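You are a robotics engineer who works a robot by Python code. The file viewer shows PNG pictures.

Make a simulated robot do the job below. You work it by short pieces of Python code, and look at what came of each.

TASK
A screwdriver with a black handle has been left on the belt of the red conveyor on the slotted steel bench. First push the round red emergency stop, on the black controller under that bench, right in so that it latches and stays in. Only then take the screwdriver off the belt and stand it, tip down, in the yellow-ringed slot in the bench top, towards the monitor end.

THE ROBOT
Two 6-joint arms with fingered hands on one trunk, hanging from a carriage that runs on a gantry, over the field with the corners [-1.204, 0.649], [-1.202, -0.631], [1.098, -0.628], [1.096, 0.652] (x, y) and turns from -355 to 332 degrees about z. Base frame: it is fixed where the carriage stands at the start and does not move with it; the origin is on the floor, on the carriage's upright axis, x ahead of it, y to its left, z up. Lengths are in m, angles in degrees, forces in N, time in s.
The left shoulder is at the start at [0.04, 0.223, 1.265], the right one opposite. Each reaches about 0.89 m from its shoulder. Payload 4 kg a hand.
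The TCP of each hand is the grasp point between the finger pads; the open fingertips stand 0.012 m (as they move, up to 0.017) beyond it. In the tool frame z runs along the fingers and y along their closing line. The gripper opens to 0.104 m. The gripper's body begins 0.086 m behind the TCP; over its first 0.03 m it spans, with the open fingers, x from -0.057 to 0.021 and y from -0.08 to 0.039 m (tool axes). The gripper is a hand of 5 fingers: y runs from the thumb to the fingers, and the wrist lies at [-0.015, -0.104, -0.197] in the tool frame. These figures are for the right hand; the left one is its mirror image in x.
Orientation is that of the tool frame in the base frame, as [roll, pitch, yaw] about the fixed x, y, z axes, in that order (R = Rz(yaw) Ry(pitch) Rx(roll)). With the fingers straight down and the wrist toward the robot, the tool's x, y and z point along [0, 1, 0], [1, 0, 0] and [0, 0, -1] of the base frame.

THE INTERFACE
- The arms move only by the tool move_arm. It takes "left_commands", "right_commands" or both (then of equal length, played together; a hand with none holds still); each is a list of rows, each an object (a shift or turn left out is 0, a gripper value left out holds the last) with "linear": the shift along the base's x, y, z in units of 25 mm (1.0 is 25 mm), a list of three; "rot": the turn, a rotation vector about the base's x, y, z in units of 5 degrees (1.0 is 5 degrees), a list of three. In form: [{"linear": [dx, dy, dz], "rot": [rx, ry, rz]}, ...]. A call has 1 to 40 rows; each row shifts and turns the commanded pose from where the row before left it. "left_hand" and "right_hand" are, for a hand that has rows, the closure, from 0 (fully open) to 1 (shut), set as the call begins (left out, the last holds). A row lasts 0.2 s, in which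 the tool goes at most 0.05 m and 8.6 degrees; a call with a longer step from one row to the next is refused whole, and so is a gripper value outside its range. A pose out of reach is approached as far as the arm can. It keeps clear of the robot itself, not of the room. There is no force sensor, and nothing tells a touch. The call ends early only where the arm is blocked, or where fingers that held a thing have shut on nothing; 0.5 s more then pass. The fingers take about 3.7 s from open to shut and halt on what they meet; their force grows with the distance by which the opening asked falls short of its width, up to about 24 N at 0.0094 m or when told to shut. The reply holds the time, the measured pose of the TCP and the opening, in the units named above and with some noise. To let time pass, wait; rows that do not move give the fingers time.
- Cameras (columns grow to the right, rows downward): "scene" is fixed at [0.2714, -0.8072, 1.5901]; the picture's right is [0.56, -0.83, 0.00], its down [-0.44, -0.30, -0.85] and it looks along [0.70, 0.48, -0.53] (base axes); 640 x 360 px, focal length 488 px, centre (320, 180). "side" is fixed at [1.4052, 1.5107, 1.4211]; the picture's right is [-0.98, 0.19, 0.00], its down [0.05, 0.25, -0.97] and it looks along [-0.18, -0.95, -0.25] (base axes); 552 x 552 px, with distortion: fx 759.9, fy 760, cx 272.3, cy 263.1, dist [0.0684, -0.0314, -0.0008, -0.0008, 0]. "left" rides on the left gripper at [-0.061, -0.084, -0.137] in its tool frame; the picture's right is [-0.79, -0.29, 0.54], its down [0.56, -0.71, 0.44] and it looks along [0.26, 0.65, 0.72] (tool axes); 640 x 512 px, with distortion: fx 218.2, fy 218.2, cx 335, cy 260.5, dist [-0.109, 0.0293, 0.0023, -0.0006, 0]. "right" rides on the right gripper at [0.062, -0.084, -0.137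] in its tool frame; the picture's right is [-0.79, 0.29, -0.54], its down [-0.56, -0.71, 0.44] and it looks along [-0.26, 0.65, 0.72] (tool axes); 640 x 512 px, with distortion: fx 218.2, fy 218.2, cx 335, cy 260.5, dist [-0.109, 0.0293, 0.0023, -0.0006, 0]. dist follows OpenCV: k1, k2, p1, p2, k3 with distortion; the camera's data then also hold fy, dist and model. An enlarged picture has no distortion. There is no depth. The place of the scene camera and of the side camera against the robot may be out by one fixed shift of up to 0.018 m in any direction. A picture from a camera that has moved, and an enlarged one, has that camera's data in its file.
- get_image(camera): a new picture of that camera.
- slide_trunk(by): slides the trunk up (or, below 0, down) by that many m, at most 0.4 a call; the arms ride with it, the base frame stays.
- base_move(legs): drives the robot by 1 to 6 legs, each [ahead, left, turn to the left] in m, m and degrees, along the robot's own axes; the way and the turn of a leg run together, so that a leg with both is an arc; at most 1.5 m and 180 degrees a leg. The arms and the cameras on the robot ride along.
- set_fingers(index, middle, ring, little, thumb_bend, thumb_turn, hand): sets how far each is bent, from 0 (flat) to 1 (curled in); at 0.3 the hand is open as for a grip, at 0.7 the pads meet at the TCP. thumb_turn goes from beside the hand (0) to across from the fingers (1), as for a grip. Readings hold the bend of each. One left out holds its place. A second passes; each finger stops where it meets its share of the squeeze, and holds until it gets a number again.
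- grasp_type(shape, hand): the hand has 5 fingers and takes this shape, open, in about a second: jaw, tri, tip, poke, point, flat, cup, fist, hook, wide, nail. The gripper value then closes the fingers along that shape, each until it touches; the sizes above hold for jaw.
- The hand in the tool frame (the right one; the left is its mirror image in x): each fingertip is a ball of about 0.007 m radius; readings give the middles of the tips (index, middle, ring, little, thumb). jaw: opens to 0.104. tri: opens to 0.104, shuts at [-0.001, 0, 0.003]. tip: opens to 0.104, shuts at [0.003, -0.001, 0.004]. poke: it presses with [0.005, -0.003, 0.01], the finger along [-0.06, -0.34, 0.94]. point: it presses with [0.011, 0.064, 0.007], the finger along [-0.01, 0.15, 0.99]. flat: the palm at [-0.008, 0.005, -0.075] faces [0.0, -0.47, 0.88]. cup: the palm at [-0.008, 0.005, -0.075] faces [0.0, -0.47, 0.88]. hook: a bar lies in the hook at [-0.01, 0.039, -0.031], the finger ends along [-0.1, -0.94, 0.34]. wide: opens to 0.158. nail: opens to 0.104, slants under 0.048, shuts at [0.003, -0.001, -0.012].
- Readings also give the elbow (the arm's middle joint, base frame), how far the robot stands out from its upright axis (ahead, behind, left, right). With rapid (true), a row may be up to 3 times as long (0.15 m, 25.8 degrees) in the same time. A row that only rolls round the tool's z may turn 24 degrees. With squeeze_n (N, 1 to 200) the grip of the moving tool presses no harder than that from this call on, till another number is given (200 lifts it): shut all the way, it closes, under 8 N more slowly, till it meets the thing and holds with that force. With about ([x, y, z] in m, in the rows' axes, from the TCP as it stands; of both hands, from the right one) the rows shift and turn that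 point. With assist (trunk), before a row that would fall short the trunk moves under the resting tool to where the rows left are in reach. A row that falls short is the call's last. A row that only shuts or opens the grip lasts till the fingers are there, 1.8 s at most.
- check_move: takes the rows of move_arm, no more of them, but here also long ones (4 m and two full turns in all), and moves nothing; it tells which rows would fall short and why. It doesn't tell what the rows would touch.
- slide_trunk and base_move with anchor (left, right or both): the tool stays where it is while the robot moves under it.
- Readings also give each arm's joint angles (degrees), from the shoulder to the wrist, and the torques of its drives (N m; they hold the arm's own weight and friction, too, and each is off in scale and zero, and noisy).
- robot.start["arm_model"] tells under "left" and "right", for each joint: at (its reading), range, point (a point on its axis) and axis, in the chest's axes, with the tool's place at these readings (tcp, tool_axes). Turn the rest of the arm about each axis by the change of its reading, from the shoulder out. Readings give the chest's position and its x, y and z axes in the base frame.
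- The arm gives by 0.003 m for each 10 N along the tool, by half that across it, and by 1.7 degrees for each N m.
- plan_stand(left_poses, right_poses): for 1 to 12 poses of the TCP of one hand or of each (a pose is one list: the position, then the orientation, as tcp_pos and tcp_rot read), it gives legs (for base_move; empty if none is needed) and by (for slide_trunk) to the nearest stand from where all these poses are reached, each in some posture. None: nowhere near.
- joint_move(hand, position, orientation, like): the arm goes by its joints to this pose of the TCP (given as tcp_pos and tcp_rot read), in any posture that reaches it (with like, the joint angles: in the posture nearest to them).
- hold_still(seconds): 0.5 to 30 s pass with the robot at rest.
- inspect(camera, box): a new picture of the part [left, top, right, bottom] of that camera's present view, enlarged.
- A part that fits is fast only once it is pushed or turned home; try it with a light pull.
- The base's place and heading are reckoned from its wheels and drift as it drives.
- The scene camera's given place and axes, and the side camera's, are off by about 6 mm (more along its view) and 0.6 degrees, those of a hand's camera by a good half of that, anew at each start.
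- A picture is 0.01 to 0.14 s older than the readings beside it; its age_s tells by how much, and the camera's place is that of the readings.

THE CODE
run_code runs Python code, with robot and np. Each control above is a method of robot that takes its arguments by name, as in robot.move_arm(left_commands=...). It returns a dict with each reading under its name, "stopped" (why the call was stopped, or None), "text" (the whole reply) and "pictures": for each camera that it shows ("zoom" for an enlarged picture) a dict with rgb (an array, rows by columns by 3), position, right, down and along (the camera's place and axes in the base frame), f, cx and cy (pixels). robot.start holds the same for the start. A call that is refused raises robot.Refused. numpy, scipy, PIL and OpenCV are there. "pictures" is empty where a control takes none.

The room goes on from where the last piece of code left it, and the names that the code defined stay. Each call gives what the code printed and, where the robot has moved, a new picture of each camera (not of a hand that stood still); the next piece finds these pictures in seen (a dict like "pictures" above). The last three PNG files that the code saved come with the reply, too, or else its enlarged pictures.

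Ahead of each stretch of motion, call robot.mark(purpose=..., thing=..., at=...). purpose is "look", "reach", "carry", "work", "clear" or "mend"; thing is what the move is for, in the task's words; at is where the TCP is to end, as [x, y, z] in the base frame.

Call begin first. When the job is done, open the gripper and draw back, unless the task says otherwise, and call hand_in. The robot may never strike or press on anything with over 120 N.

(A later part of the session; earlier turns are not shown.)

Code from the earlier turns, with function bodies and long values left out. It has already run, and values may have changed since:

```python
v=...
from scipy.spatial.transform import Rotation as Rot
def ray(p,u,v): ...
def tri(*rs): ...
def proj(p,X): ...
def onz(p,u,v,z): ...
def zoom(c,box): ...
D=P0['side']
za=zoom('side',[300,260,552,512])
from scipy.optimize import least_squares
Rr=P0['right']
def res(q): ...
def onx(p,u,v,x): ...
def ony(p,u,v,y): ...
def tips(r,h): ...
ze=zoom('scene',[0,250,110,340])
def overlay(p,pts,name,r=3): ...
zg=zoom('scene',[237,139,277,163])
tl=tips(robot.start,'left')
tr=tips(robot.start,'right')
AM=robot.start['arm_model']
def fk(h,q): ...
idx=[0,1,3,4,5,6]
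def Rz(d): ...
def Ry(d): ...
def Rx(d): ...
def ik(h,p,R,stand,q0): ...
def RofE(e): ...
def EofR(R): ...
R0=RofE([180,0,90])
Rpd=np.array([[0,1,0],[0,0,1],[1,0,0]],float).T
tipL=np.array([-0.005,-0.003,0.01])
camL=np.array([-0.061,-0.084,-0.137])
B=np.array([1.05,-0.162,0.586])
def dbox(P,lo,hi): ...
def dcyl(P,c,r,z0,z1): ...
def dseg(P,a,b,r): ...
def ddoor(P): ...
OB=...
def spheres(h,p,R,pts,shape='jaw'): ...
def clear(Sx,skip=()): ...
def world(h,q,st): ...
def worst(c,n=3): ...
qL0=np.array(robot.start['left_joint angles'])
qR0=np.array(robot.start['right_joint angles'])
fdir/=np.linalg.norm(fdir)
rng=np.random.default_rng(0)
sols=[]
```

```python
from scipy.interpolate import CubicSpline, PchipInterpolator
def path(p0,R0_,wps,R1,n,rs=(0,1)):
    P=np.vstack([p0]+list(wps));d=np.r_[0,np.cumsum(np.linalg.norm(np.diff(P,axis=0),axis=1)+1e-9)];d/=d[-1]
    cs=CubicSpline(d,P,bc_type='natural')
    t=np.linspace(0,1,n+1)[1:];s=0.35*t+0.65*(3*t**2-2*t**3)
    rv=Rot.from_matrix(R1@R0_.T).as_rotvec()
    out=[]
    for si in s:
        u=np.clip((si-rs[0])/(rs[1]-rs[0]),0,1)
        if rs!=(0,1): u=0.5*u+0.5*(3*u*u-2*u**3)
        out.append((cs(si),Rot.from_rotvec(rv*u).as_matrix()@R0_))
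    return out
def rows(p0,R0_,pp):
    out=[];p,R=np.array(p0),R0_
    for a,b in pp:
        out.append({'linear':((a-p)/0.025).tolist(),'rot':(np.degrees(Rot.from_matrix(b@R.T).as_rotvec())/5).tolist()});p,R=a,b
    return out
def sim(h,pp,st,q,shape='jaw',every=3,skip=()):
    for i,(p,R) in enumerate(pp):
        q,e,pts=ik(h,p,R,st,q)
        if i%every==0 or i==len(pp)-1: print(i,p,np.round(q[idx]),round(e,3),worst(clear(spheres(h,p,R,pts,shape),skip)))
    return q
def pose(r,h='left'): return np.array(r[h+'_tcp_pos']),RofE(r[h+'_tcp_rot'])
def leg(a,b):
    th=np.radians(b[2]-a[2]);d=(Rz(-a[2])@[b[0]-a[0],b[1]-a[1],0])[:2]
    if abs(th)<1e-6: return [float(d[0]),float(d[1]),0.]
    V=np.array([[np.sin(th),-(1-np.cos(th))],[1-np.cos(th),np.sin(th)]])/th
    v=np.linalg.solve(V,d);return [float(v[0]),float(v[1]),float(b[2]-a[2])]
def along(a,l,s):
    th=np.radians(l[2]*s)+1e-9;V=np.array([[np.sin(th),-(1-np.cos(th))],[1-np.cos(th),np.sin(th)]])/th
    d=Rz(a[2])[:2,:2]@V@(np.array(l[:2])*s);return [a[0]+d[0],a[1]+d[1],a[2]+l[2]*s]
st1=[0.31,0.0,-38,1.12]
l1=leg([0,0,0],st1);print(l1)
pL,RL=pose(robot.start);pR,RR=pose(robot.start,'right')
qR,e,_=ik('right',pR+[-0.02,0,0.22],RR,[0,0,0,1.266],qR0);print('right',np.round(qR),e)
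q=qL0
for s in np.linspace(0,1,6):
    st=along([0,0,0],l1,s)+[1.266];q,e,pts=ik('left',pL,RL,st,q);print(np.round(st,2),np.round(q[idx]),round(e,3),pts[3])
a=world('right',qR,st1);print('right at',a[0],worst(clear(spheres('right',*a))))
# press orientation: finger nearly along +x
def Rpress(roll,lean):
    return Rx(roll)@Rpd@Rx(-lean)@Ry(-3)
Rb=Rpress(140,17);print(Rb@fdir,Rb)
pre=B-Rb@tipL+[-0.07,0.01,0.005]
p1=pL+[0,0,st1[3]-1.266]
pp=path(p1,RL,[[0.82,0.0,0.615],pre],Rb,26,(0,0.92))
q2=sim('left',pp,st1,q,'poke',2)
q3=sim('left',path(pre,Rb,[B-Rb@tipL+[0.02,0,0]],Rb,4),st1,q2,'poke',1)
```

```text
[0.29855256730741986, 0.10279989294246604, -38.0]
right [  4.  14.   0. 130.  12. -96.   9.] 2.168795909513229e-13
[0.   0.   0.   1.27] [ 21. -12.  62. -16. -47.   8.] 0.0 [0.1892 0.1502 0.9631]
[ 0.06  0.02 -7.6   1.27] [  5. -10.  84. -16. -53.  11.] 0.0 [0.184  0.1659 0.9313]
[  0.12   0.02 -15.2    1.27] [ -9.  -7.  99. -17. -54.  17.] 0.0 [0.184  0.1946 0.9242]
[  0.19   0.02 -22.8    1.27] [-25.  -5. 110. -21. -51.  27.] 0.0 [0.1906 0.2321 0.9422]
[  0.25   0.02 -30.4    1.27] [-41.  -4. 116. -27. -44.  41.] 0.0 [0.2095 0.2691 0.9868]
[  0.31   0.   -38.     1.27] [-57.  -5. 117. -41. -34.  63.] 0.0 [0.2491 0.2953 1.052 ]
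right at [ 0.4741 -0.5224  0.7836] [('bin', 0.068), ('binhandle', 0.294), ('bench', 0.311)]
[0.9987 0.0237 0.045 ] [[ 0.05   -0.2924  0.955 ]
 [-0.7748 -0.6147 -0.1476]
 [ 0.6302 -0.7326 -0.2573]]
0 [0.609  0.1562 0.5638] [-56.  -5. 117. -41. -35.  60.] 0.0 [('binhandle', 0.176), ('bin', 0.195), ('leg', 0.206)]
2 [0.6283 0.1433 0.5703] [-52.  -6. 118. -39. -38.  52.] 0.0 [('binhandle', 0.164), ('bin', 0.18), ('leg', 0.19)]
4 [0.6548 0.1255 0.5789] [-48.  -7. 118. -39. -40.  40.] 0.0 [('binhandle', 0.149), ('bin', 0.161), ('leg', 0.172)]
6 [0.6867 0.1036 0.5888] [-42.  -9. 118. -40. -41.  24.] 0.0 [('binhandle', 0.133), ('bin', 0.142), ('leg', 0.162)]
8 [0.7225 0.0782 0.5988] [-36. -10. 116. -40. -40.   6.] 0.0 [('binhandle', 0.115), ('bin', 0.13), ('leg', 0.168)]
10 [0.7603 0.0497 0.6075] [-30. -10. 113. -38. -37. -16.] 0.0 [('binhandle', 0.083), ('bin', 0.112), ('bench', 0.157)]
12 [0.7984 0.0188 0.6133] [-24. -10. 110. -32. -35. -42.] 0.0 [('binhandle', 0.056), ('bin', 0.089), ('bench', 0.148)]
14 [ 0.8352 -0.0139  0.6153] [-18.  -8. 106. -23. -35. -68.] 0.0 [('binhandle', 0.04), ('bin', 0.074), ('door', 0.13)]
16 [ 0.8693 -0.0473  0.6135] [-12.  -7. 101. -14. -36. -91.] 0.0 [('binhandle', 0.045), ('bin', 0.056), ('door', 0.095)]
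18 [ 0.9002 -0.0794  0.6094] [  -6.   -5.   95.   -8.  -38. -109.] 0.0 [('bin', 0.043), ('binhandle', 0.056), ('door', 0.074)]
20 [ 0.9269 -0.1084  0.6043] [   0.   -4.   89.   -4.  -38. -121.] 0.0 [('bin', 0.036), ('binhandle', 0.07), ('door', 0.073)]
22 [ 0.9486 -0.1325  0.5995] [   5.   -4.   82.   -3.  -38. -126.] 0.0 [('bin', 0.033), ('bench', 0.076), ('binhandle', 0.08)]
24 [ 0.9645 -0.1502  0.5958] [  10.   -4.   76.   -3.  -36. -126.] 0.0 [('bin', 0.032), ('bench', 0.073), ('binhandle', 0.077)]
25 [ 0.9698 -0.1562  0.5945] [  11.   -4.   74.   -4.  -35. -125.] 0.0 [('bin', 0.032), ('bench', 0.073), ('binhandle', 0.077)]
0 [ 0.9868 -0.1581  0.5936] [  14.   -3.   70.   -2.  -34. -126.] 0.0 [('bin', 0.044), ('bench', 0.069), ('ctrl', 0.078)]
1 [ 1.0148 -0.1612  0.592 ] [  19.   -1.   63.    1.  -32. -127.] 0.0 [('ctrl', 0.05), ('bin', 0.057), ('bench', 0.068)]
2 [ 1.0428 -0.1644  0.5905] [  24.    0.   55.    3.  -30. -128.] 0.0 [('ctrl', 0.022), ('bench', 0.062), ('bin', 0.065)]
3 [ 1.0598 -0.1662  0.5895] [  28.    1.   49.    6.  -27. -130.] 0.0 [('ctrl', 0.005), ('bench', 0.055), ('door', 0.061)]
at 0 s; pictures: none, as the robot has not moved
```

```python
robot.mark(purpose='clear',thing='right hand clear of the bin',at=(pR+[-0.02,0,0.22]).tolist())
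r=robot.move_arm(right_commands=rows(pR,RR,path(pR,RR,[pR+[-0.02,0,0.22]],RR,9)))
print(r['stopped'],r['right_tcp_pos'],r['chest position'])
robot.mark(purpose='reach',thing='red emergency stop',at=[0.98,-0.155,0.592])
r=robot.base_move(legs=[l1],anchor='left')
print(r['text'])
```

```text
None [0.4484, -0.3099, 0.9291] [-0.0003, -0.0001, 1.266]
t: 2.9
left_tcp_pos: [0.6042, 0.1611, 0.7082]
left_tcp_rot: [179.9, 0.0, 89.8]
left_gripper_width: 0.1038
left_shape: jaw
left_bend: [0.3, 0.3, 0.3, 0.3, 0.3, 0.98]
left_fingertips: [[-0.0102, 0.0576, 0.003], [0.01, 0.0593, 0.0037], [0.0308, 0.0584, -0.0001], [0.0557, 0.0545, -0.0177], [0.0005, -0.0587, 0.0019]]
left_joint angles: [20.8, -12.1, 0.0, 62.5, -16.0, -47.1, 7.6]
left_joint torques: [15.67, -3.16, 0.18, 7.1, -0.92, 1.07, 0.14]
left_elbow: [0.1885, 0.1478, 0.9627]
right_tcp_pos: [0.4503, -0.3107, 0.9287]
right_tcp_rot: [180.0, 0.1, 90.0]
right_gripper_width: 0.1036
right_shape: jaw
right_bend: [0.3, 0.3, 0.3, 0.3, 0.3, 0.98]
right_fingertips: [[0.0107, 0.0575, 0.0028], [-0.0101, 0.0588, 0.0042], [-0.0311, 0.0591, -0.0002], [-0.0543, 0.055, -0.0185], [-0.0006, -0.0584, 0.0016]]
right_joint angles: [3.9, 13.6, 0.0, 129.8, 11.4, -95.8, 8.7]
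right_joint torques: [8.79, 4.5, -0.3, 6.05, -0.79, 0.72, 0.04]
right_elbow: [0.0918, -0.3059, 0.9335]
trunk travel left (down, up): [-0.438, 0.362]
robot x, y, heading: [-0.0008, -0.0033, 0.1]
stands out: [0.678, 0.094, 0.289, 0.372]
chest position: [0.0021, 0.0007, 1.2659]
chest axes: [[1.0, -0.0018, 0.0004], [0.0018, 1.0, -0.0001], [-0.0004, 0.0001, 1.0]]
cut short: leg 1
at 3 s; pictures: scene, right, side
```

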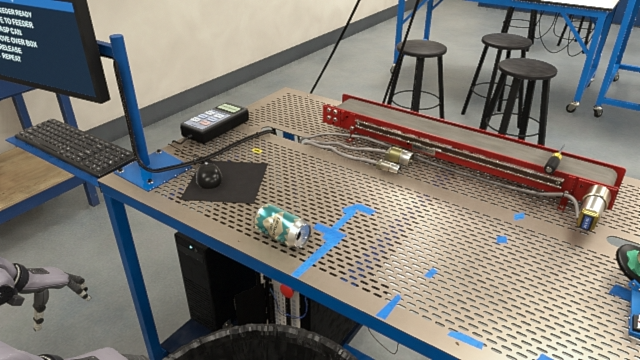

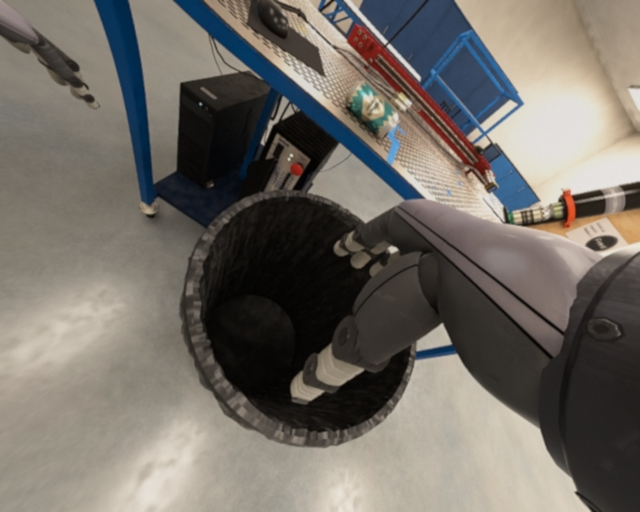

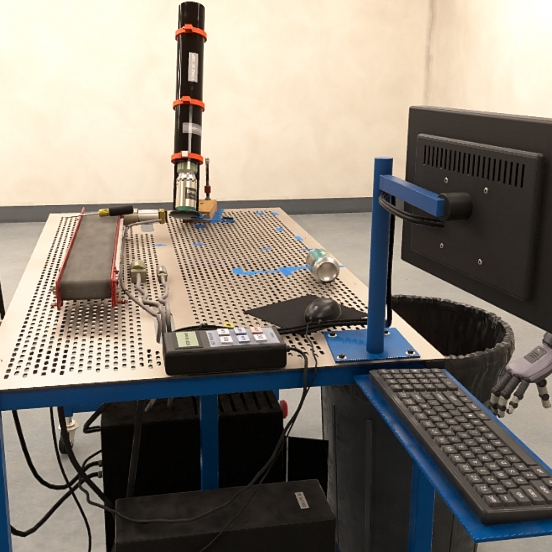

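```python
print({k:v for k,v in r.items() if k not in ('text','pictures') and not k.startswith(('left','right'))})
pe=B-Rb@tipL
ps=robot.plan_stand(left_poses=[list(pre)+list(EofR(Rb)),list(pe+[0.02,0,0])+list(EofR(Rb))])
print(ps['text'])
print([a for a in dir(robot) if not a.startswith('_')])
print(robot.base_move.__doc__)
```

```text
{'stopped': None, 't': 2.9, 'trunk travel left (down, up)': [-0.438, 0.362], 'robot x, y, heading': [-0.0008, -0.0033, 0.1], 'stands out': [0.678, 0.094, 0.289, 0.372], 'chest position': [0.0021, 0.0007, 1.2659], 'chest axes': [[1.0, -0.0018, 0.0004], [0.0018, 1.0, -0.0001], [-0.0004, 0.0001, 1.0]], 'cut short': 'leg 1'}
legs: [[0.45, -0.225, 0.0]]
by: -0.2
['Refused', 'start']
None
at 3 s; pictures: scene, side
```

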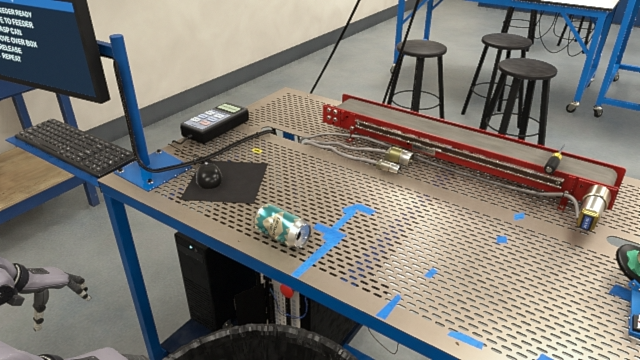

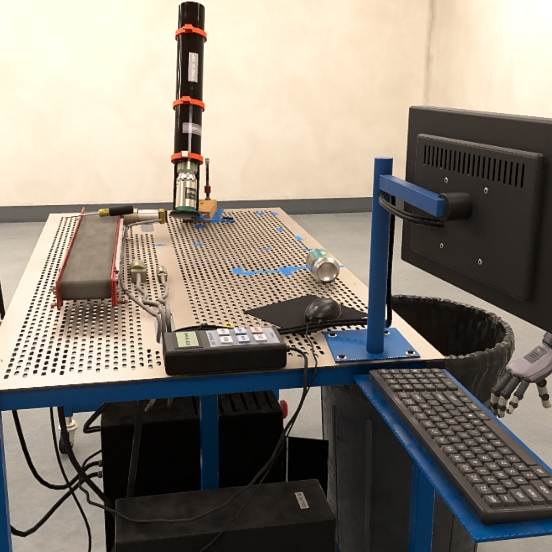

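```python
pL,RL=pose(r)
pp=[]
for s in np.linspace(0,1,21)[1:]:
    st=along([0,0,0],l1,s);C=Rz(st[2]);pp.append((C.T@(pL-[st[0],st[1],0]),C.T@RL))
c=robot.check_move(left_commands=rows(pL,RL,pp));print(c['text'])
c=robot.check_move(left_commands=[{'linear':[-1,0,0]}]*12);print(c['text'])
```

```text
left hand would fall short: row 1, 2, 3, 4, 5, 6, 7, 8, 9, 10, 11, 12, 13, 14, 15, 16, 17, 18, 19, 20 (row 1: the arm would meet the robot's body; short by 0.023 m and 2.0 degrees; another posture of the arm reaches the last pose; with assist the robot looks for a place from which the rows are in reach)
left fingertips at the last pose, as now bent (base frame): [[0.183, 0.335, 0.704], [0.171, 0.352, 0.703], [0.158, 0.369, 0.707], [0.14, 0.385, 0.725], [0.084, 0.272, 0.705]]
left hand would fall short: row 1, 2, 3, 4, 5, 6, 7, 8, 9, 10, 11, 12 (row 1: the arm would meet the robot's body; short by 0.025 m and 0.0 degrees; the last pose is in reach with the trunk moved by 0.2 m; with assist the robot looks for a place from which the rows are in reach)
left fingertips at the last pose, as now bent (base frame): [[0.36, 0.15, 0.704], [0.361, 0.171, 0.703], [0.361, 0.192, 0.707], [0.357, 0.216, 0.725], [0.243, 0.161, 0.705]]
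at 3 s; pictures: scene, side
```

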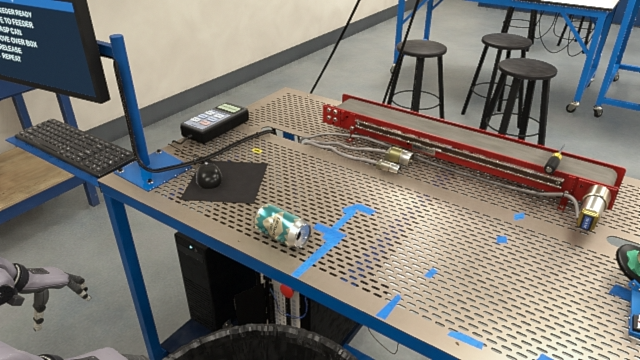

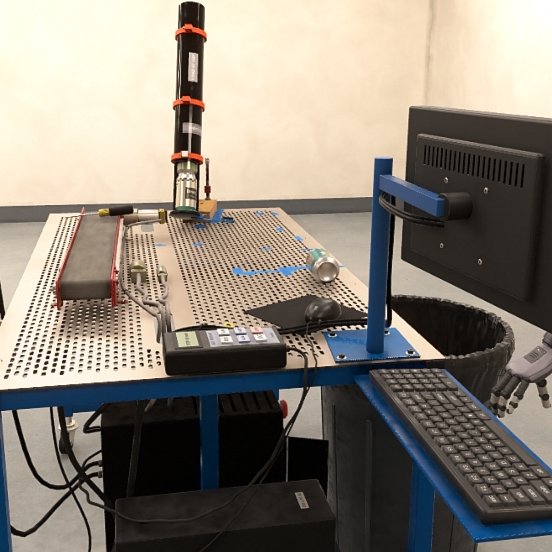

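```python
pR,RR=pose(r,'right');qR=np.array(r['right_joint angles']);qL=np.array(r['left_joint angles'])
st0=[0.002,0.0007,0.1,1.266]
def jcheck(h,qs,n=8):
    p,R=pose(r,h);q=np.array(r[h+'_joint angles']);pp=[];ql=[]
    stt=[r['chest position'][0],r['chest position'][1],r['robot x, y, heading'][2],r['chest position'][2]]
    for q1,k in qs:
        q1=np.array(q1,float)
        for s in np.linspace(0,1,k+1)[1:]:
            qq=q*(1-s)+q1*s;a=world(h,qq,stt);pp.append((a[0],a[1]));ql.append(qq)
        q=q1
    c=robot.check_move(**{h+'_commands':rows(p,R,pp)})
    return c,pp,ql
import re
def first(c):
    m=re.search(r'fall short: row (\d+)',c['text']);return int(m.group(1)) if m else None
def why(c):
    m=re.search(r'\(row \d+: ([^;]*)',c['text']);return m.group(1) if m else c['text'][:60]
# shoulder roll limit against pitch
for q1 in (-40,-20,0,10,20,30):
    c,pp,ql=jcheck('right',[([q1,14,0,100,10,-70,9],8),([q1,-22,0,100,10,-70,9],18)])
    k=first(c);print(q1,k,None if k is None else ql[k-1][1],why(c))
# hand under the trunk
for qa in ([-10,0,0,20],[-25,0,0,50],[-35,0,0,70],[-45,0,0,90],[-52,0,0,108]):
    A=list(qa)+[-90,-85,0];A[1]=30;Bq=list(A);Bq[1]=0
    if world('right',Bq,st0)[0][1]<-0.223: A[4]=Bq[4]=90
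    c,pp,ql=jcheck('right',[(A,14),(Bq,15)])
    k=first(c);print(qa,k,pp[-1][0] if k is None else pp[k-1][0],why(c))
```

```text
-40 20 -10.0 the arm would meet the robot's body
-20 21 -12.0 the arm would meet the robot's body
0 21 -12.0 the arm would meet the robot's body
10 21 -12.0 the arm would meet the robot's body
20 21 -12.0 the arm would meet the robot's body
30 23 -15.999999999999998 the arm would meet the robot's body
[-10, 0, 0, 20] None [-0.0136  0.0003  0.6198] every row is in reach
right fingertips at the last pose, as 
[-25, 0, 0, 50] None [-0.0227  0.0003  0.6428] every row is in reach
right fingertips at the last pose, as 
[-35, 0, 0, 70] None [-0.0263  0.0003  0.682 ] every row is in reach
right fingertips at the last pose, as 
[-45, 0, 0, 90] None [-0.0278  0.0003  0.739 ] every row is in reach
right fingertips at the last pose, as 
[-52, 0, 0, 108] None [-0.0112  0.0003  0.8018] every row is in reach
right fingertips at the last pose, as
at 3 s; pictures: scene, side
```

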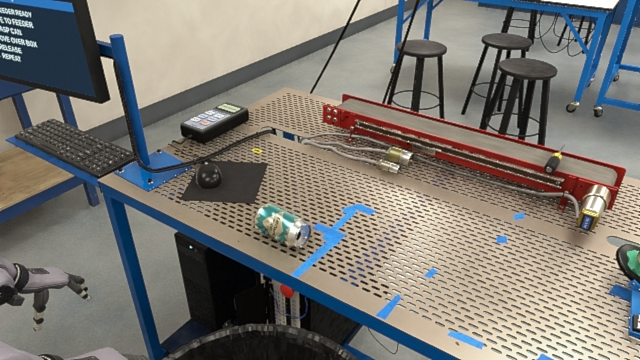

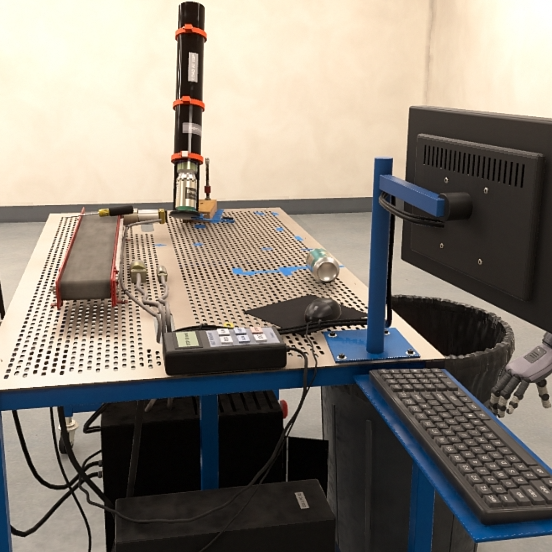

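```python
Rb=Rpress(138,17);pe=B-Rb@tipL;pre=pe+[-0.06,0.008,0.004]
for st1 in ([0.30,-0.07,-32,1.11],[0.31,-0.1,-30,1.11],[0.31,-0.13,-26,1.11],[0.33,-0.16,-20,1.11]):
    l1=leg([0,0,0],st1);pp=[]
    for s in np.linspace(0,1,41)[1:]:
        st=along([0,0,0],l1,s);C=Rz(st[2]);pp.append((C.T@(pL-[st[0],st[1],0]),C.T@RL))
    c=robot.check_move(left_commands=rows(pL,RL,pp));print(st1,np.round(l1,3),first(c),why(c))
    q=qL;tr_=[]
    for s in np.linspace(0,1,11):
        q,e,pts=ik('left',pL,RL,along([0,0,0],l1,s)+[1.266],q);tr_.append((round(q[0]),round(q[1],1)))
    print([(a,float(b)) for a,b in tr_])
    p1=pL+[0,0,st1[3]-1.266]
    pp=path(p1,RL,[[0.83,0.02,0.615],pre],Rb,26,(0,0.92))
    q2=sim('left',pp,st1,q,'poke',5)
    q3=sim('left',[(pe+[0.02,0,0],Rb)],st1,q2,'poke',1)
    a=world('right',qR,st1);print('right at',a[0],worst(clear(spheres('right',*a))))
```

```text
[0.3, -0.07, -32, 1.11] [  0.312   0.016 -32.   ] 1 the arm would meet the robot's body
[(21, -12.1), (13, -10.5), (6, -8.6), (-1, -6.4), (-9, -3.9), (-17, -1.2), (-25, 1.6), (-33, 4.4), (-42, 7.1), (-50, 9.4), (-58, 11.6)]
0 [0.6114 0.1574 0.5548] [-57.  11. 116. -34. -35.  66.] 0.0 [('binhandle', 0.173), ('bin', 0.196), ('leg', 0.203)]
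5 [0.6786 0.1221 0.5785] [-47.   9. 119. -30. -41.  37.] 0.0 [('binhandle', 0.145), ('leg', 0.155), ('bin', 0.157)]
10 [0.7757 0.0629 0.6066] [-31.   4. 116. -24. -38. -17.] 0.0 [('binhandle', 0.096), ('bin', 0.129), ('bench', 0.15)]
15 [ 0.8695 -0.0189  0.6154] [-16.   3. 107.  -3. -37. -86.] 0.0 [('binhandle', 0.06), ('bin', 0.084), ('door', 0.097)]
20 [ 0.9401 -0.1043  0.6042] [   0.    2.   92.   11.  -41. -130.] 0.0 [('bin', 0.049), ('door', 0.064), ('bench', 0.08)]
25 [ 0.9798 -0.1581  0.5937] [  11.   -1.   77.   10.  -38. -137.] 0.0 [('bin', 0.039), ('binhandle', 0.072), ('bench', 0.074)]
0 [ 1.0598 -0.1661  0.5897] [  26.    3.   55.   18.  -32. -143.] 0.0 [('ctrl', 0.005), ('door', 0.056), ('bench', 0.06)]
right at [ 0.5171 -0.571   0.7735] [('bin', 0.057), ('bench', 0.267), ('binhandle', 0.309)]
[0.31, -0.1, -30, 1.11] [  0.329  -0.017 -30.   ] 1 the arm would meet the robot's body
[(21, -12.1), (13, -10.3), (5, -8.2), (-2, -5.7), (-10, -2.8), (-18, 0.4), (-26, 3.9), (-35, 7.5), (-44, 11.0), (-53, 14.3), (-61, 17.5)]
0 [0.6114 0.1574 0.5548] [-60.  17. 115. -36. -32.  73.] 0.0 [('binhandle', 0.173), ('bin', 0.196), ('leg', 0.203)]
5 [0.6786 0.1221 0.5785] [-50.  14. 119. -29. -38.  41.] 0.0 [('binhandle', 0.145), ('leg', 0.155), ('bin', 0.157)]
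10 [0.7757 0.0629 0.6066] [-34.   8. 117. -22. -36. -16.] 0.0 [('binhandle', 0.096), ('bin', 0.129), ('bench', 0.15)]
15 [ 0.8695 -0.0189  0.6154] [-18.   5. 109.   1. -36. -88.] 0.0 [('binhandle', 0.06), ('bin', 0.084), ('door', 0.097)]
20 [ 0.9401 -0.1043  0.6042] [  -2.    3.   95.   14.  -42. -133.] 0.0 [('bin', 0.049), ('door', 0.064), ('bench', 0.08)]
25 [ 0.9798 -0.1581  0.5937] [   9.   -0.   81.   13.  -40. -140.] 0.0 [('bin', 0.039), ('binhandle', 0.071), ('bench', 0.074)]
0 [ 1.0598 -0.1661  0.5897] [  23.    3.   60.   21.  -35. -145.] 0.0 [('ctrl', 0.005), ('bin', 0.054), ('door', 0.056)]
right at [ 0.5445 -0.5931  0.7735] [('bin', 0.053), ('bench', 0.239), ('binhandle', 0.311)]
[0.31, -0.13, -26, 1.11] [  0.334  -0.057 -26.   ] 1 the arm would meet the robot's body
[(21, -12.1), (13, -10.2), (6, -7.9), (-2, -5.2), (-9, -1.9), (-17, 1.9), (-25, 6.0), (-34, 10.5), (-43, 14.9), (-52, 19.3), (-61, 23.8)]
0 [0.6114 0.1574 0.5548] [-60.  23. 114. -33. -30.  73.] 0.0 [('binhandle', 0.173), ('bin', 0.196), ('leg', 0.203)]
5 [0.6786 0.1221 0.5785] [-49.  19. 118. -25. -37.  40.] 0.0 [('binhandle', 0.145), ('leg', 0.155), ('bin', 0.157)]
10 [0.7757 0.0629 0.6066] [-33.  11. 116. -16. -35. -20.] 0.0 [('binhandle', 0.096), ('bin', 0.129), ('bench', 0.15)]
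15 [ 0.8695 -0.0189  0.6154] [-17.   7. 109.   7. -37. -94.] 0.0 [('binhandle', 0.06), ('bin', 0.084), ('door', 0.097)]
20 [ 0.9401 -0.1043  0.6042] [  -1.    3.   94.   19.  -43. -138.] 0.0 [('bin', 0.049), ('door', 0.064), ('bench', 0.08)]
25 [ 0.9798 -0.1581  0.5937] [   9.   -1.   81.   17.  -41. -145.] 0.0 [('bin', 0.033), ('binhandle', 0.07), ('bench', 0.074)]
0 [ 1.0598 -0.1661  0.5897] [  25.    3.   59.   24.  -36. -151.] 0.0 [('ctrl', 0.005), ('bin', 0.047), ('door', 0.056)]
right at [ 0.5783 -0.6056  0.7735] [('bin', 0.038), ('bench', 0.205), ('binhandle', 0.317)]
[0.33, -0.16, -20, 1.11] [  0.355  -0.101 -20.   ] 1 the arm would meet the robot's body
[(21, -12.1), (13, -10.3), (6, -8.1), (-1, -5.3), (-9, -1.9), (-17, 2.1), (-25, 6.6), (-33, 11.6), (-42, 16.7), (-51, 21.9), (-60, 27.4)]
0 [0.6114 0.1574 0.5548] [-59.  27. 113. -29. -27.  68.] 0.0 [('binhandle', 0.173), ('bin', 0.196), ('leg', 0.203)]
5 [0.6786 0.1221 0.5785] [-48.  21. 118. -20. -34.  32.] 0.0 [('binhandle', 0.145), ('leg', 0.155), ('bin', 0.157)]
10 [0.7757 0.0629 0.6066] [-33.  10. 118.  -8. -35. -31.] 0.0 [('binhandle', 0.096), ('bin', 0.129), ('bench', 0.15)]
15 [ 0.8695 -0.0189  0.6154] [ -17.    5.  111.   14.  -40. -104.] 0.0 [('binhandle', 0.06), ('bin', 0.084), ('door', 0.097)]
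20 [ 0.9401 -0.1043  0.6042] [  -1.    0.   96.   22.  -47. -146.] 0.0 [('bin', 0.049), ('door', 0.064), ('bench', 0.08)]
25 [ 0.9798 -0.1581  0.5937] [   9.   -4.   82.   19.  -44. -152.] 0.0 [('bin', 0.023), ('binhandle', 0.068), ('bench', 0.074)]
0 [ 1.0598 -0.1661  0.5897] [  24.   -1.   61.   25.  -39. -156.] 0.0 [('ctrl', 0.005), ('bin', 0.039), ('door', 0.056)]
right at [ 0.6465 -0.6049  0.7735] [('bin', 0.015), ('bench', 0.136), ('binhandle', 0.31)]
at 3 s; pictures: scene, side
```

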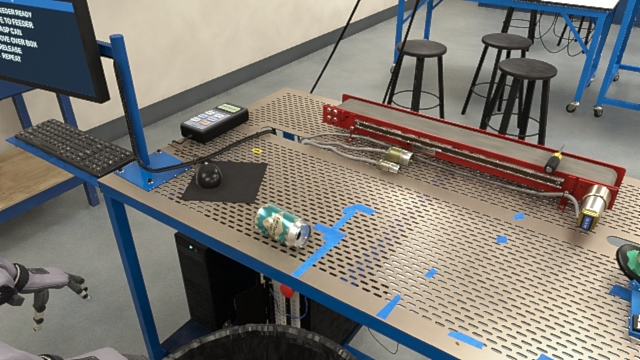

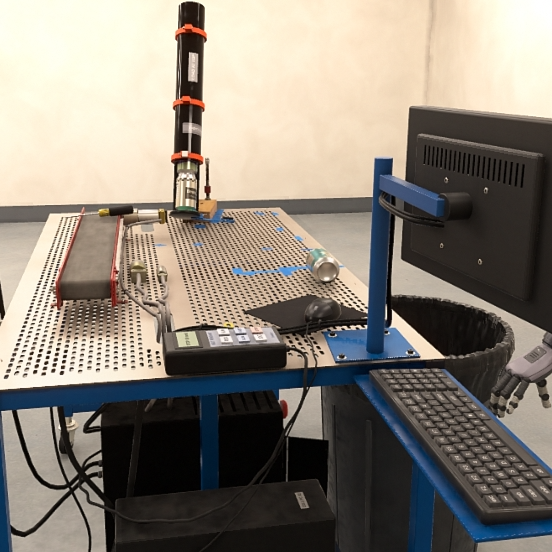

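```python
st1=[0.295,-0.075,-33,1.115]
def chk_legs(sts):
    pp=[];a=[0,0,0];ls=[]
    for b,n in sts:
        l=leg(a,b);ls.append(l)
        for s in np.linspace(0,1,n+1)[1:]:
            st=along(a,l,s);C=Rz(st[2]);pp.append((C.T@(pL-[st[0],st[1],0]),C.T@RL))
        a=b
    c=robot.check_move(left_commands=rows(pL,RL,pp));return ls,c
for mid in ([0.0,-0.03,0],[0.02,-0.04,-3],[0.04,-0.05,-5],[0.06,-0.06,-6],[0.08,-0.07,-4],[0.1,-0.075,0]):
    ls,c=chk_legs([(mid,15),(st1,25)]);print(mid,np.round(ls,3).tolist(),c['text'][:140])
```

```text
[0.0, -0.03, 0] [[0.0, -0.03, 0.0], [0.3, 0.041, -33.0]] every row is in reach
left fingertips at the last pose, as now bent (base frame): [[0.183, 0.389, 0.704], [0.173, 0.407, 0.703], [0.161, 0.4
[0.02, -0.04, -3] [[0.021, -0.039, -3.0], [0.275, 0.052, -30.0]] every row is in reach
left fingertips at the last pose, as now bent (base frame): [[0.183, 0.388, 0.704], [0.173, 0.406, 0.703], [0.161, 0.4
[0.04, -0.05, -5] [[0.042, -0.048, -5.0], [0.252, 0.06, -28.0]] every row is in reach
left fingertips at the last pose, as now bent (base frame): [[0.183, 0.388, 0.704], [0.173, 0.407, 0.703], [0.162, 0.4
[0.06, -0.06, -6] [[0.063, -0.057, -6.0], [0.229, 0.065, -27.0]] every row is in reach
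left fingertips at the last pose, as now bent (base frame): [[0.184, 0.388, 0.704], [0.173, 0.406, 0.703], [0.162, 0.4
[0.08, -0.07, -4] [[0.082, -0.067, -4.0], [0.208, 0.064, -29.0]] every row is in reach
left fingertips at the last pose, as now bent (base frame): [[0.184, 0.388, 0.704], [0.173, 0.407, 0.703], [0.162, 0.4
[0.1, -0.075, 0] [[0.1, -0.075, 0.0], [0.19, 0.056, -33.0]] left hand would fall short: row 1, 2, 3, 4 (row 1: the arm would meet the robot's body; short by 0.004 m and 0.0 degrees; another posture of
at 3 s; pictures: scene, side
```

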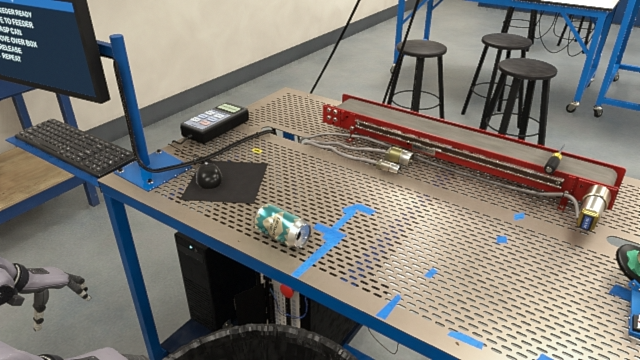

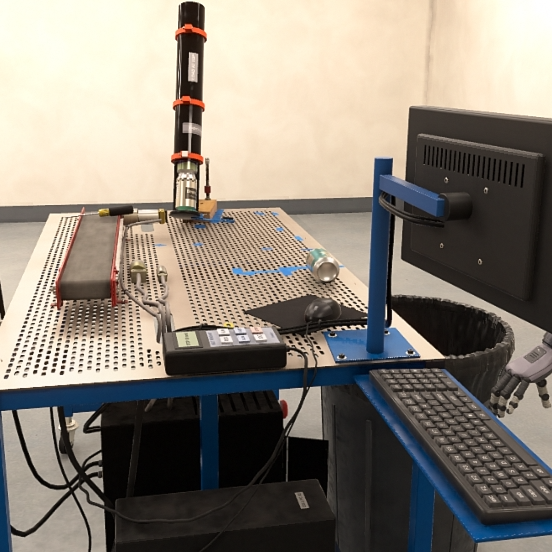

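```python
ls,c=chk_legs([([0.05,-0.06,-6],15),(st1,25)]);print(c['text'][:30])
robot.mark(purpose='reach',thing='red emergency stop',at=pre.tolist())
r=robot.base_move(legs=ls,anchor='left')
print(r['text'])
```

```text
every row is in reach
left fin
t: 10.2
left_tcp_pos: [0.5938, 0.1647, 0.7066]
left_tcp_rot: [179.8, 0.1, 89.9]
left_gripper_width: 0.1039
left_shape: jaw
left_bend: [0.3, 0.3, 0.3, 0.3, 0.3, 0.98]
left_fingertips: [[-0.0102, 0.0576, 0.003], [0.01, 0.0593, 0.0037], [0.0308, 0.0584, -0.0001], [0.0557, 0.0545, -0.0177], [0.0005, -0.0587, 0.0019]]
left_joint angles: [-59.8, 13.9, 0.0, 114.7, -37.1, -32.8, 74.5]
left_joint torques: [-8.06, 1.91, 0.34, 6.01, -0.96, 0.58, 0.14]
left_elbow: [0.2588, 0.3086, 1.0712]
right_tcp_pos: [0.4979, -0.5777, 0.9272]
right_tcp_rot: [180.0, 0.0, 57.1]
right_gripper_width: 0.1036
right_shape: jaw
right_bend: [0.3, 0.3, 0.3, 0.3, 0.3, 0.98]
right_fingertips: [[0.0107, 0.0575, 0.0028], [-0.0101, 0.0588, 0.0042], [-0.0311, 0.0591, -0.0002], [-0.0543, 0.055, -0.0185], [-0.0006, -0.0584, 0.0016]]
right_joint angles: [3.9, 13.6, 0.0, 129.8, 11.4, -95.8, 8.7]
right_joint torques: [8.84, 3.94, -0.31, 6.24, -0.73, 0.84, 0.09]
right_elbow: [0.2032, -0.3774, 0.9339]
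trunk travel left (down, up): [-0.438, 0.362]
robot x, y, heading: [0.2897, -0.0726, -32.9]
stands out: [0.525, 0.309, 0.451, 0.373]
chest position: [0.2878, -0.0739, 1.2653]
chest axes: [[0.8395, -0.5433, -0.0002], [0.5433, 0.8395, -0.0002], [0.0003, 0.0001, 1.0]]
at 10 s; pictures: scene, right, left, side
```

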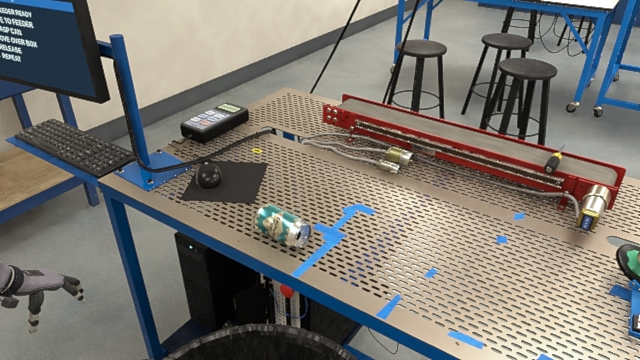

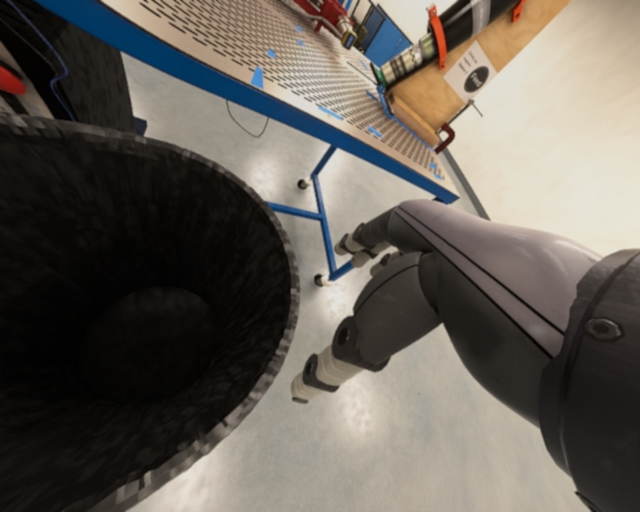

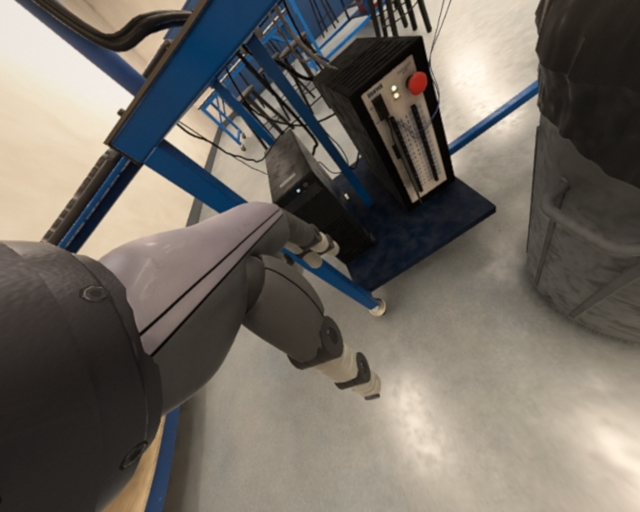

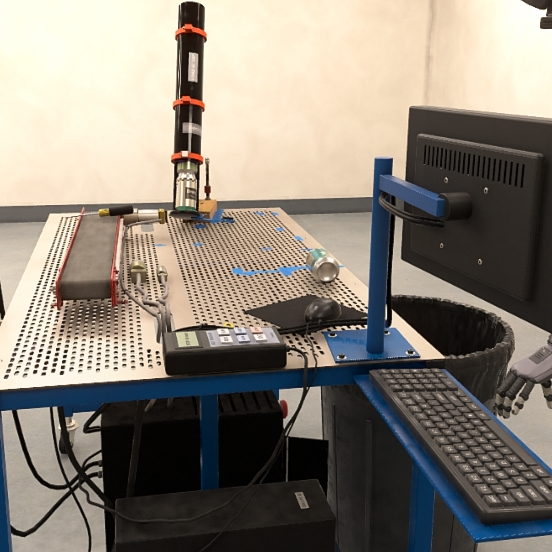

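```python
def stand(r):
    a=r['chest axes'][0];return [r['chest position'][0],r['chest position'][1],float(np.degrees(np.arctan2(a[1],a[0]))),r['chest position'][2]]
pL,RL=pose(r);p1=pL+[0,0,-0.15]
pp=path(p1,RL,[[0.83,0.02,0.615],pre+[-0.01,0,0]],Rb,28,(0,0.94))
c=robot.check_move(left_commands=rows(p1,RL,pp));print(c['text'][:200])
print(max(np.linalg.norm(x['rot'])*5 for x in rows(p1,RL,pp)))
if first(c) is None:
    r=robot.slide_trunk(by=-0.15);print(r['stopped'])
    r=robot.grasp_type(shape='poke',hand='left');print(r['text'])
    pL,RL=pose(r)
    pp=path(pL,RL,[[0.83,0.02,0.615],pre+[-0.01,0,0]],Rb,28,(0,0.94))
    sim('left',pp,stand(r),r['left_joint angles'],'poke',3)
```

```text
every row is in reach
left fingertips at the last pose, as now bent (base frame): [[0.956, -0.187, 0.694], [0.958, -0.204, 0.707], [0.955, -0.219, 0.722], [0.94, -0.232, 0.745], [0.989, -0.12, 0.785]]
9.648165629484053
None
t: 14.2
left_tcp_pos: [0.5953, 0.1648, 0.5574]
left_tcp_rot: [179.8, 0.1, 90.1]
left_gripper_width: 0.0
left_shape: poke
left_bend: [0.68, 0.9, 0.92, 0.92, 1.0, 0.97]
left_fingertips: [[-0.0061, 0.0061, 0.0042], [0.0094, -0.0028, -0.0419], [0.0253, -0.0077, -0.0502], [0.0423, -0.0101, -0.0557], [-0.0087, -0.0004, -0.0377]]
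left_joint angles: [-59.8, 13.8, 0.0, 114.6, -37.2, -32.8, 74.6]
left_joint torques: [-7.92, 2.48, 0.12, 5.53, -0.87, 0.52, 0.05]
left_elbow: [0.2605, 0.3087, 0.9228]
right_tcp_pos: [0.4991, -0.5782, 0.7795]
right_tcp_rot: [180.0, 0.0, 57.1]
right_gripper_width: 0.1036
right_shape: jaw
right_bend: [0.3, 0.3, 0.3, 0.3, 0.3, 0.98]
right_fingertips: [[0.0107, 0.0575, 0.0028], [-0.0101, 0.0588, 0.0042], [-0.0311, 0.0591, -0.0002], [-0.0543, 0.055, -0.0185], [-0.0006, -0.0584, 0.0016]]
right_joint angles: [3.8, 13.5, 0.0, 129.7, 11.3, -95.7, 8.6]
right_joint torques: [8.64, 4.41, -0.24, 6.37, -0.76, 0.83, 0.07]
right_elbow: [0.2031, -0.3763, 0.7849]
trunk travel left (down, up): [-0.288, 0.512]
robot x, y, heading: [0.2898, -0.0726, -32.9]
stands out: [0.525, 0.309, 0.431, 0.372]
chest position: [0.2897, -0.0736, 1.116]
chest axes: [[0.8395, -0.5434, -0.0001], [0.5434, 0.8395, 0.0], [0.0001, 0.0, 1.0]]
0 [0.6021 0.1615 0.5596] [-59.  14. 115. -36. -34.  72.] 0.0 [('binhandle', 0.179), ('bin', 0.201), ('leg', 0.212)]
3 [0.6344 0.1455 0.5699] [-54.  13. 117. -33. -38.  59.] 0.0 [('binhandle', 0.165), ('bin', 0.181), ('leg', 0.184)]
6 [0.6806 0.1217 0.5841] [-47.  11. 118. -30. -40.  39.] 0.0 [('binhandle', 0.146), ('leg', 0.154), ('bin', 0.158)]
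9 [0.7353 0.0906 0.5991] [-38.   9. 116. -29. -40.  11.] 0.0 [('binhandle', 0.127), ('bin', 0.142), ('leg', 0.151)]
12 [0.7919 0.052  0.6108] [-29.   7. 113. -23. -36. -24.] 0.0 [('binhandle', 0.087), ('bin', 0.121), ('bench', 0.144)]
15 [0.8446 0.0059 0.6155] [-20.   6. 108. -10. -34. -64.] 0.0 [('binhandle', 0.061), ('bin', 0.096), ('door', 0.126)]
18 [ 0.8893 -0.0449  0.6124] [-11.   5. 102.   3. -36. -99.] 0.0 [('binhandle', 0.064), ('bin', 0.069), ('door', 0.077)]
21 [ 0.9257 -0.0935  0.6055] [  -2.    3.   93.   10.  -39. -123.] 0.0 [('bin', 0.048), ('door', 0.063), ('binhandle', 0.071)]
24 [ 0.953  -0.1331  0.5984] [   5.    2.   84.   12.  -39. -136.] 0.0 [('bin', 0.037), ('bench', 0.078), ('binhandle', 0.08)]
27 [ 0.9698 -0.1581  0.5937] [  10.    0.   77.   11.  -37. -136.] 0.0 [('bin', 0.032), ('binhandle', 0.073), ('bench', 0.076)]
at 14 s; pictures: scene, right, left, side
```

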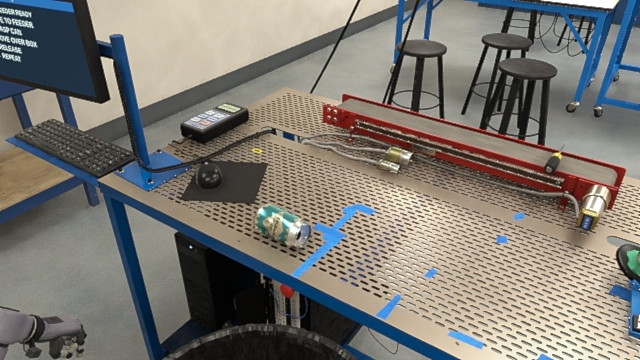

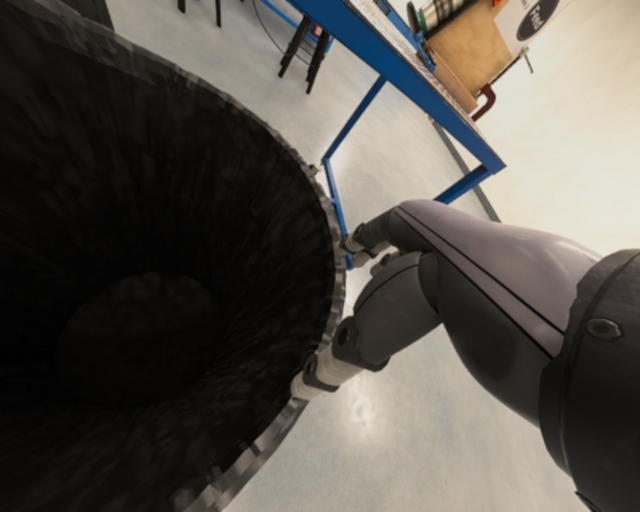

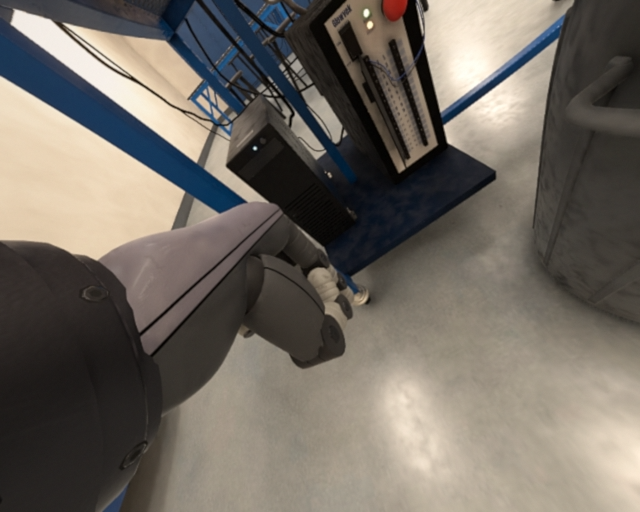

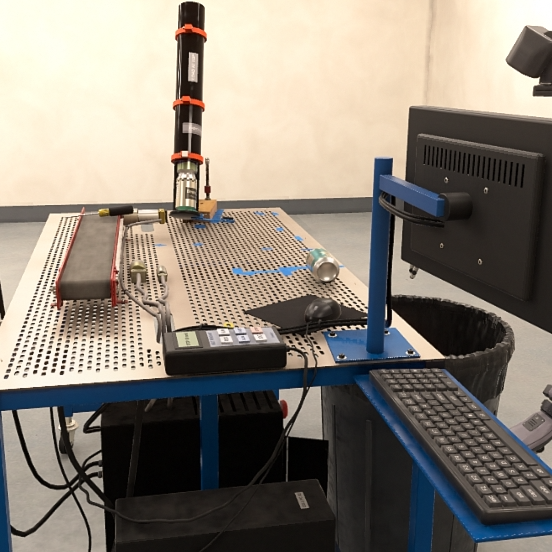

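```python
tipc=np.array([-0.0061,0.0061,0.0042])
pe=B-Rb@tipc-[0.007,0,0];pre=pe+[-0.065,0.012,0.004]
pp=path(pL,RL,[[0.83,0.025,0.615],pre],Rb,32,(0,0.95))
rw=rows(pL,RL,pp);print(max(np.linalg.norm(x['rot'])*5 for x in rw))
robot.mark(purpose='reach',thing='red emergency stop',at=pre.tolist())
r=robot.move_arm(left_commands=rw);print(r['text']);print(pre,EofR(Rb))
y1=zoom('scene',[230,255,330,335]);y2=zoom('side',[250,370,350,470]);
u,v=proj(r['pictures']['left'],B)[0];print(u,v)
y3=zoom('left',[int(u-100),int(v-80),int(u+100),int(v+80)])
```

```text
8.365751103731995
t: 21.1
left_tcp_pos: [0.9749, -0.1507, 0.5971]
left_tcp_rot: [-109.5, -40.8, -86.0]
left_gripper_width: 0.0
left_shape: poke
left_bend: [0.71, 0.93, 0.95, 0.96, 1.0, 1.0]
left_fingertips: [[-0.0049, -0.0007, 0.0027], [0.0106, -0.0034, -0.0471], [0.0257, -0.007, -0.0559], [0.0418, -0.0095, -0.0623], [-0.0054, -0.0041, -0.0418]]
left_joint angles: [10.4, 1.3, 0.0, 78.0, 11.6, -38.2, -135.8]
left_joint torques: [12.78, 0.91, 0.4, 8.07, -0.75, 1.02, 0.13]
left_elbow: [0.5258, 0.0483, 0.7827]
right_tcp_pos: [0.4992, -0.5783, 0.7795]
right_tcp_rot: [180.0, 0.0, 57.1]
right_gripper_width: 0.1036
right_shape: jaw
right_bend: [0.3, 0.3, 0.3, 0.3, 0.3, 0.98]
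right_fingertips: [[0.0107, 0.0575, 0.0028], [-0.0101, 0.0588, 0.0042], [-0.0311, 0.0591, -0.0002], [-0.0543, 0.055, -0.0185], [-0.0006, -0.0584, 0.0016]]
right_joint angles: [3.8, 13.5, 0.0, 129.7, 11.3, -95.7, 8.6]
right_joint torques: [8.68, 4.78, -0.53, 6.28, -0.67, 0.78, 0.12]
right_elbow: [0.2031, -0.3763, 0.7849]
left joints allow a turn about the tool's z of: [130.0, -40.0]
trunk travel left (down, up): [-0.288, 0.512]
robot x, y, heading: [0.2898, -0.0726, -32.9]
stands out: [0.629, 0.094, 0.372, 0.372]
chest position: [0.2898, -0.0737, 1.116]
chest axes: [[0.8395, -0.5433, 0.0], [0.5433, 0.8395, 0.0], [0.0, 0.0001, 1.0]]
[ 0.9761 -0.15    0.5994] [-109.5239  -41.0595  -86.1942]
Traceback (most recent call last):
  File "code18", line 8, in <module>
    u,v=proj(r['pictures']['left'],B)[0];print(u,v)
             ~~~~~~~~~~~~~^^^^^^^^
KeyError: 'left'
at 21 s; pictures: scene, left, side, 060_zoom.png, 061_zoom.png
```

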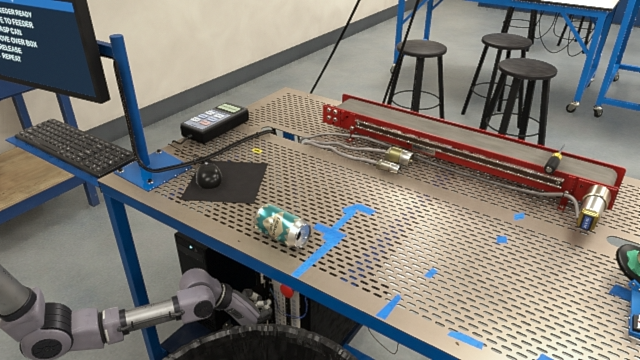

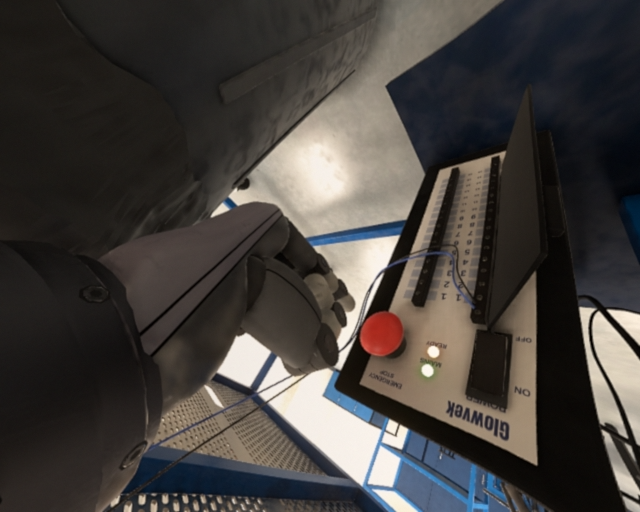

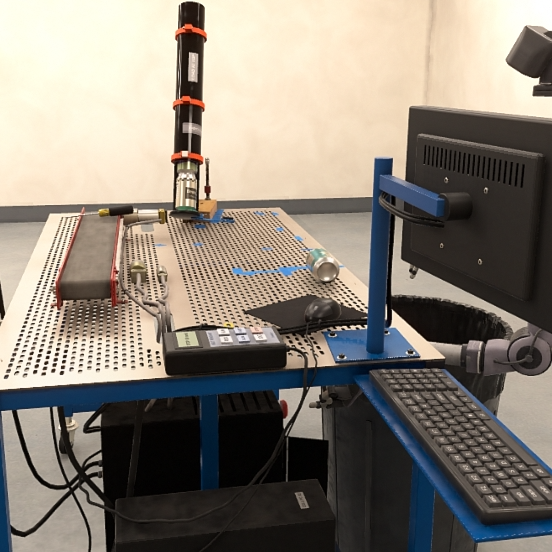

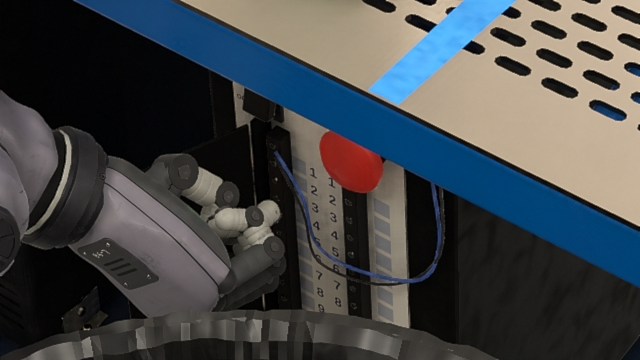

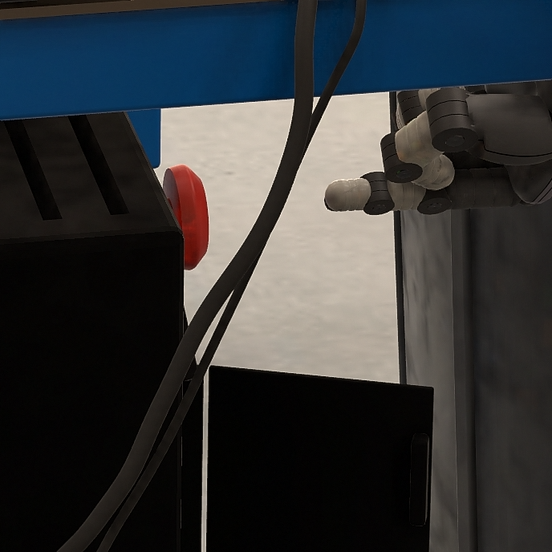

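```python
ft=tri(ray(y1,268,212),ray(y2,340,195));bt=tri(ray(y1,349,161),ray(y2,208,217))
print(ft,bt,bt[0]-ft[0]);t0=tips(r,'left')[0];print('tip',t0,'btn by fixed',t0+bt[0]-ft[0], 'offset',t0-ft[0])
y3=zoom('left',[310,270,460,390])
print({a:b for a,b in y3.items() if a!='rgb'})
overlay(y3,[t0,t0+bt[0]-ft[0],B],'a.png')
```

```text
(array([ 0.9816, -0.1569,  0.6099]), [0.0008, 0.0008]) (array([ 1.0436, -0.1661,  0.6028]), [0.0036, 0.0036]) [ 0.062  -0.0092 -0.0071]
tip [ 0.9774 -0.147   0.5937] btn by fixed [ 1.0394 -0.1562  0.5866] offset [-0.0041  0.0099 -0.0162]
{'position': array([ 0.8669, -0.0285,  0.6531]), 'right': array([ 0.5612,  0.6971, -0.4462]), 'down': array([ 0.6508, -0.0386,  0.7582]), 'along': array([ 0.5113, -0.716 , -0.4753]), 'f': 869.0, 'cx': 105.2, 'cy': -37.9, 'age_s': 0.028}
at 21 s; pictures: a.png
```

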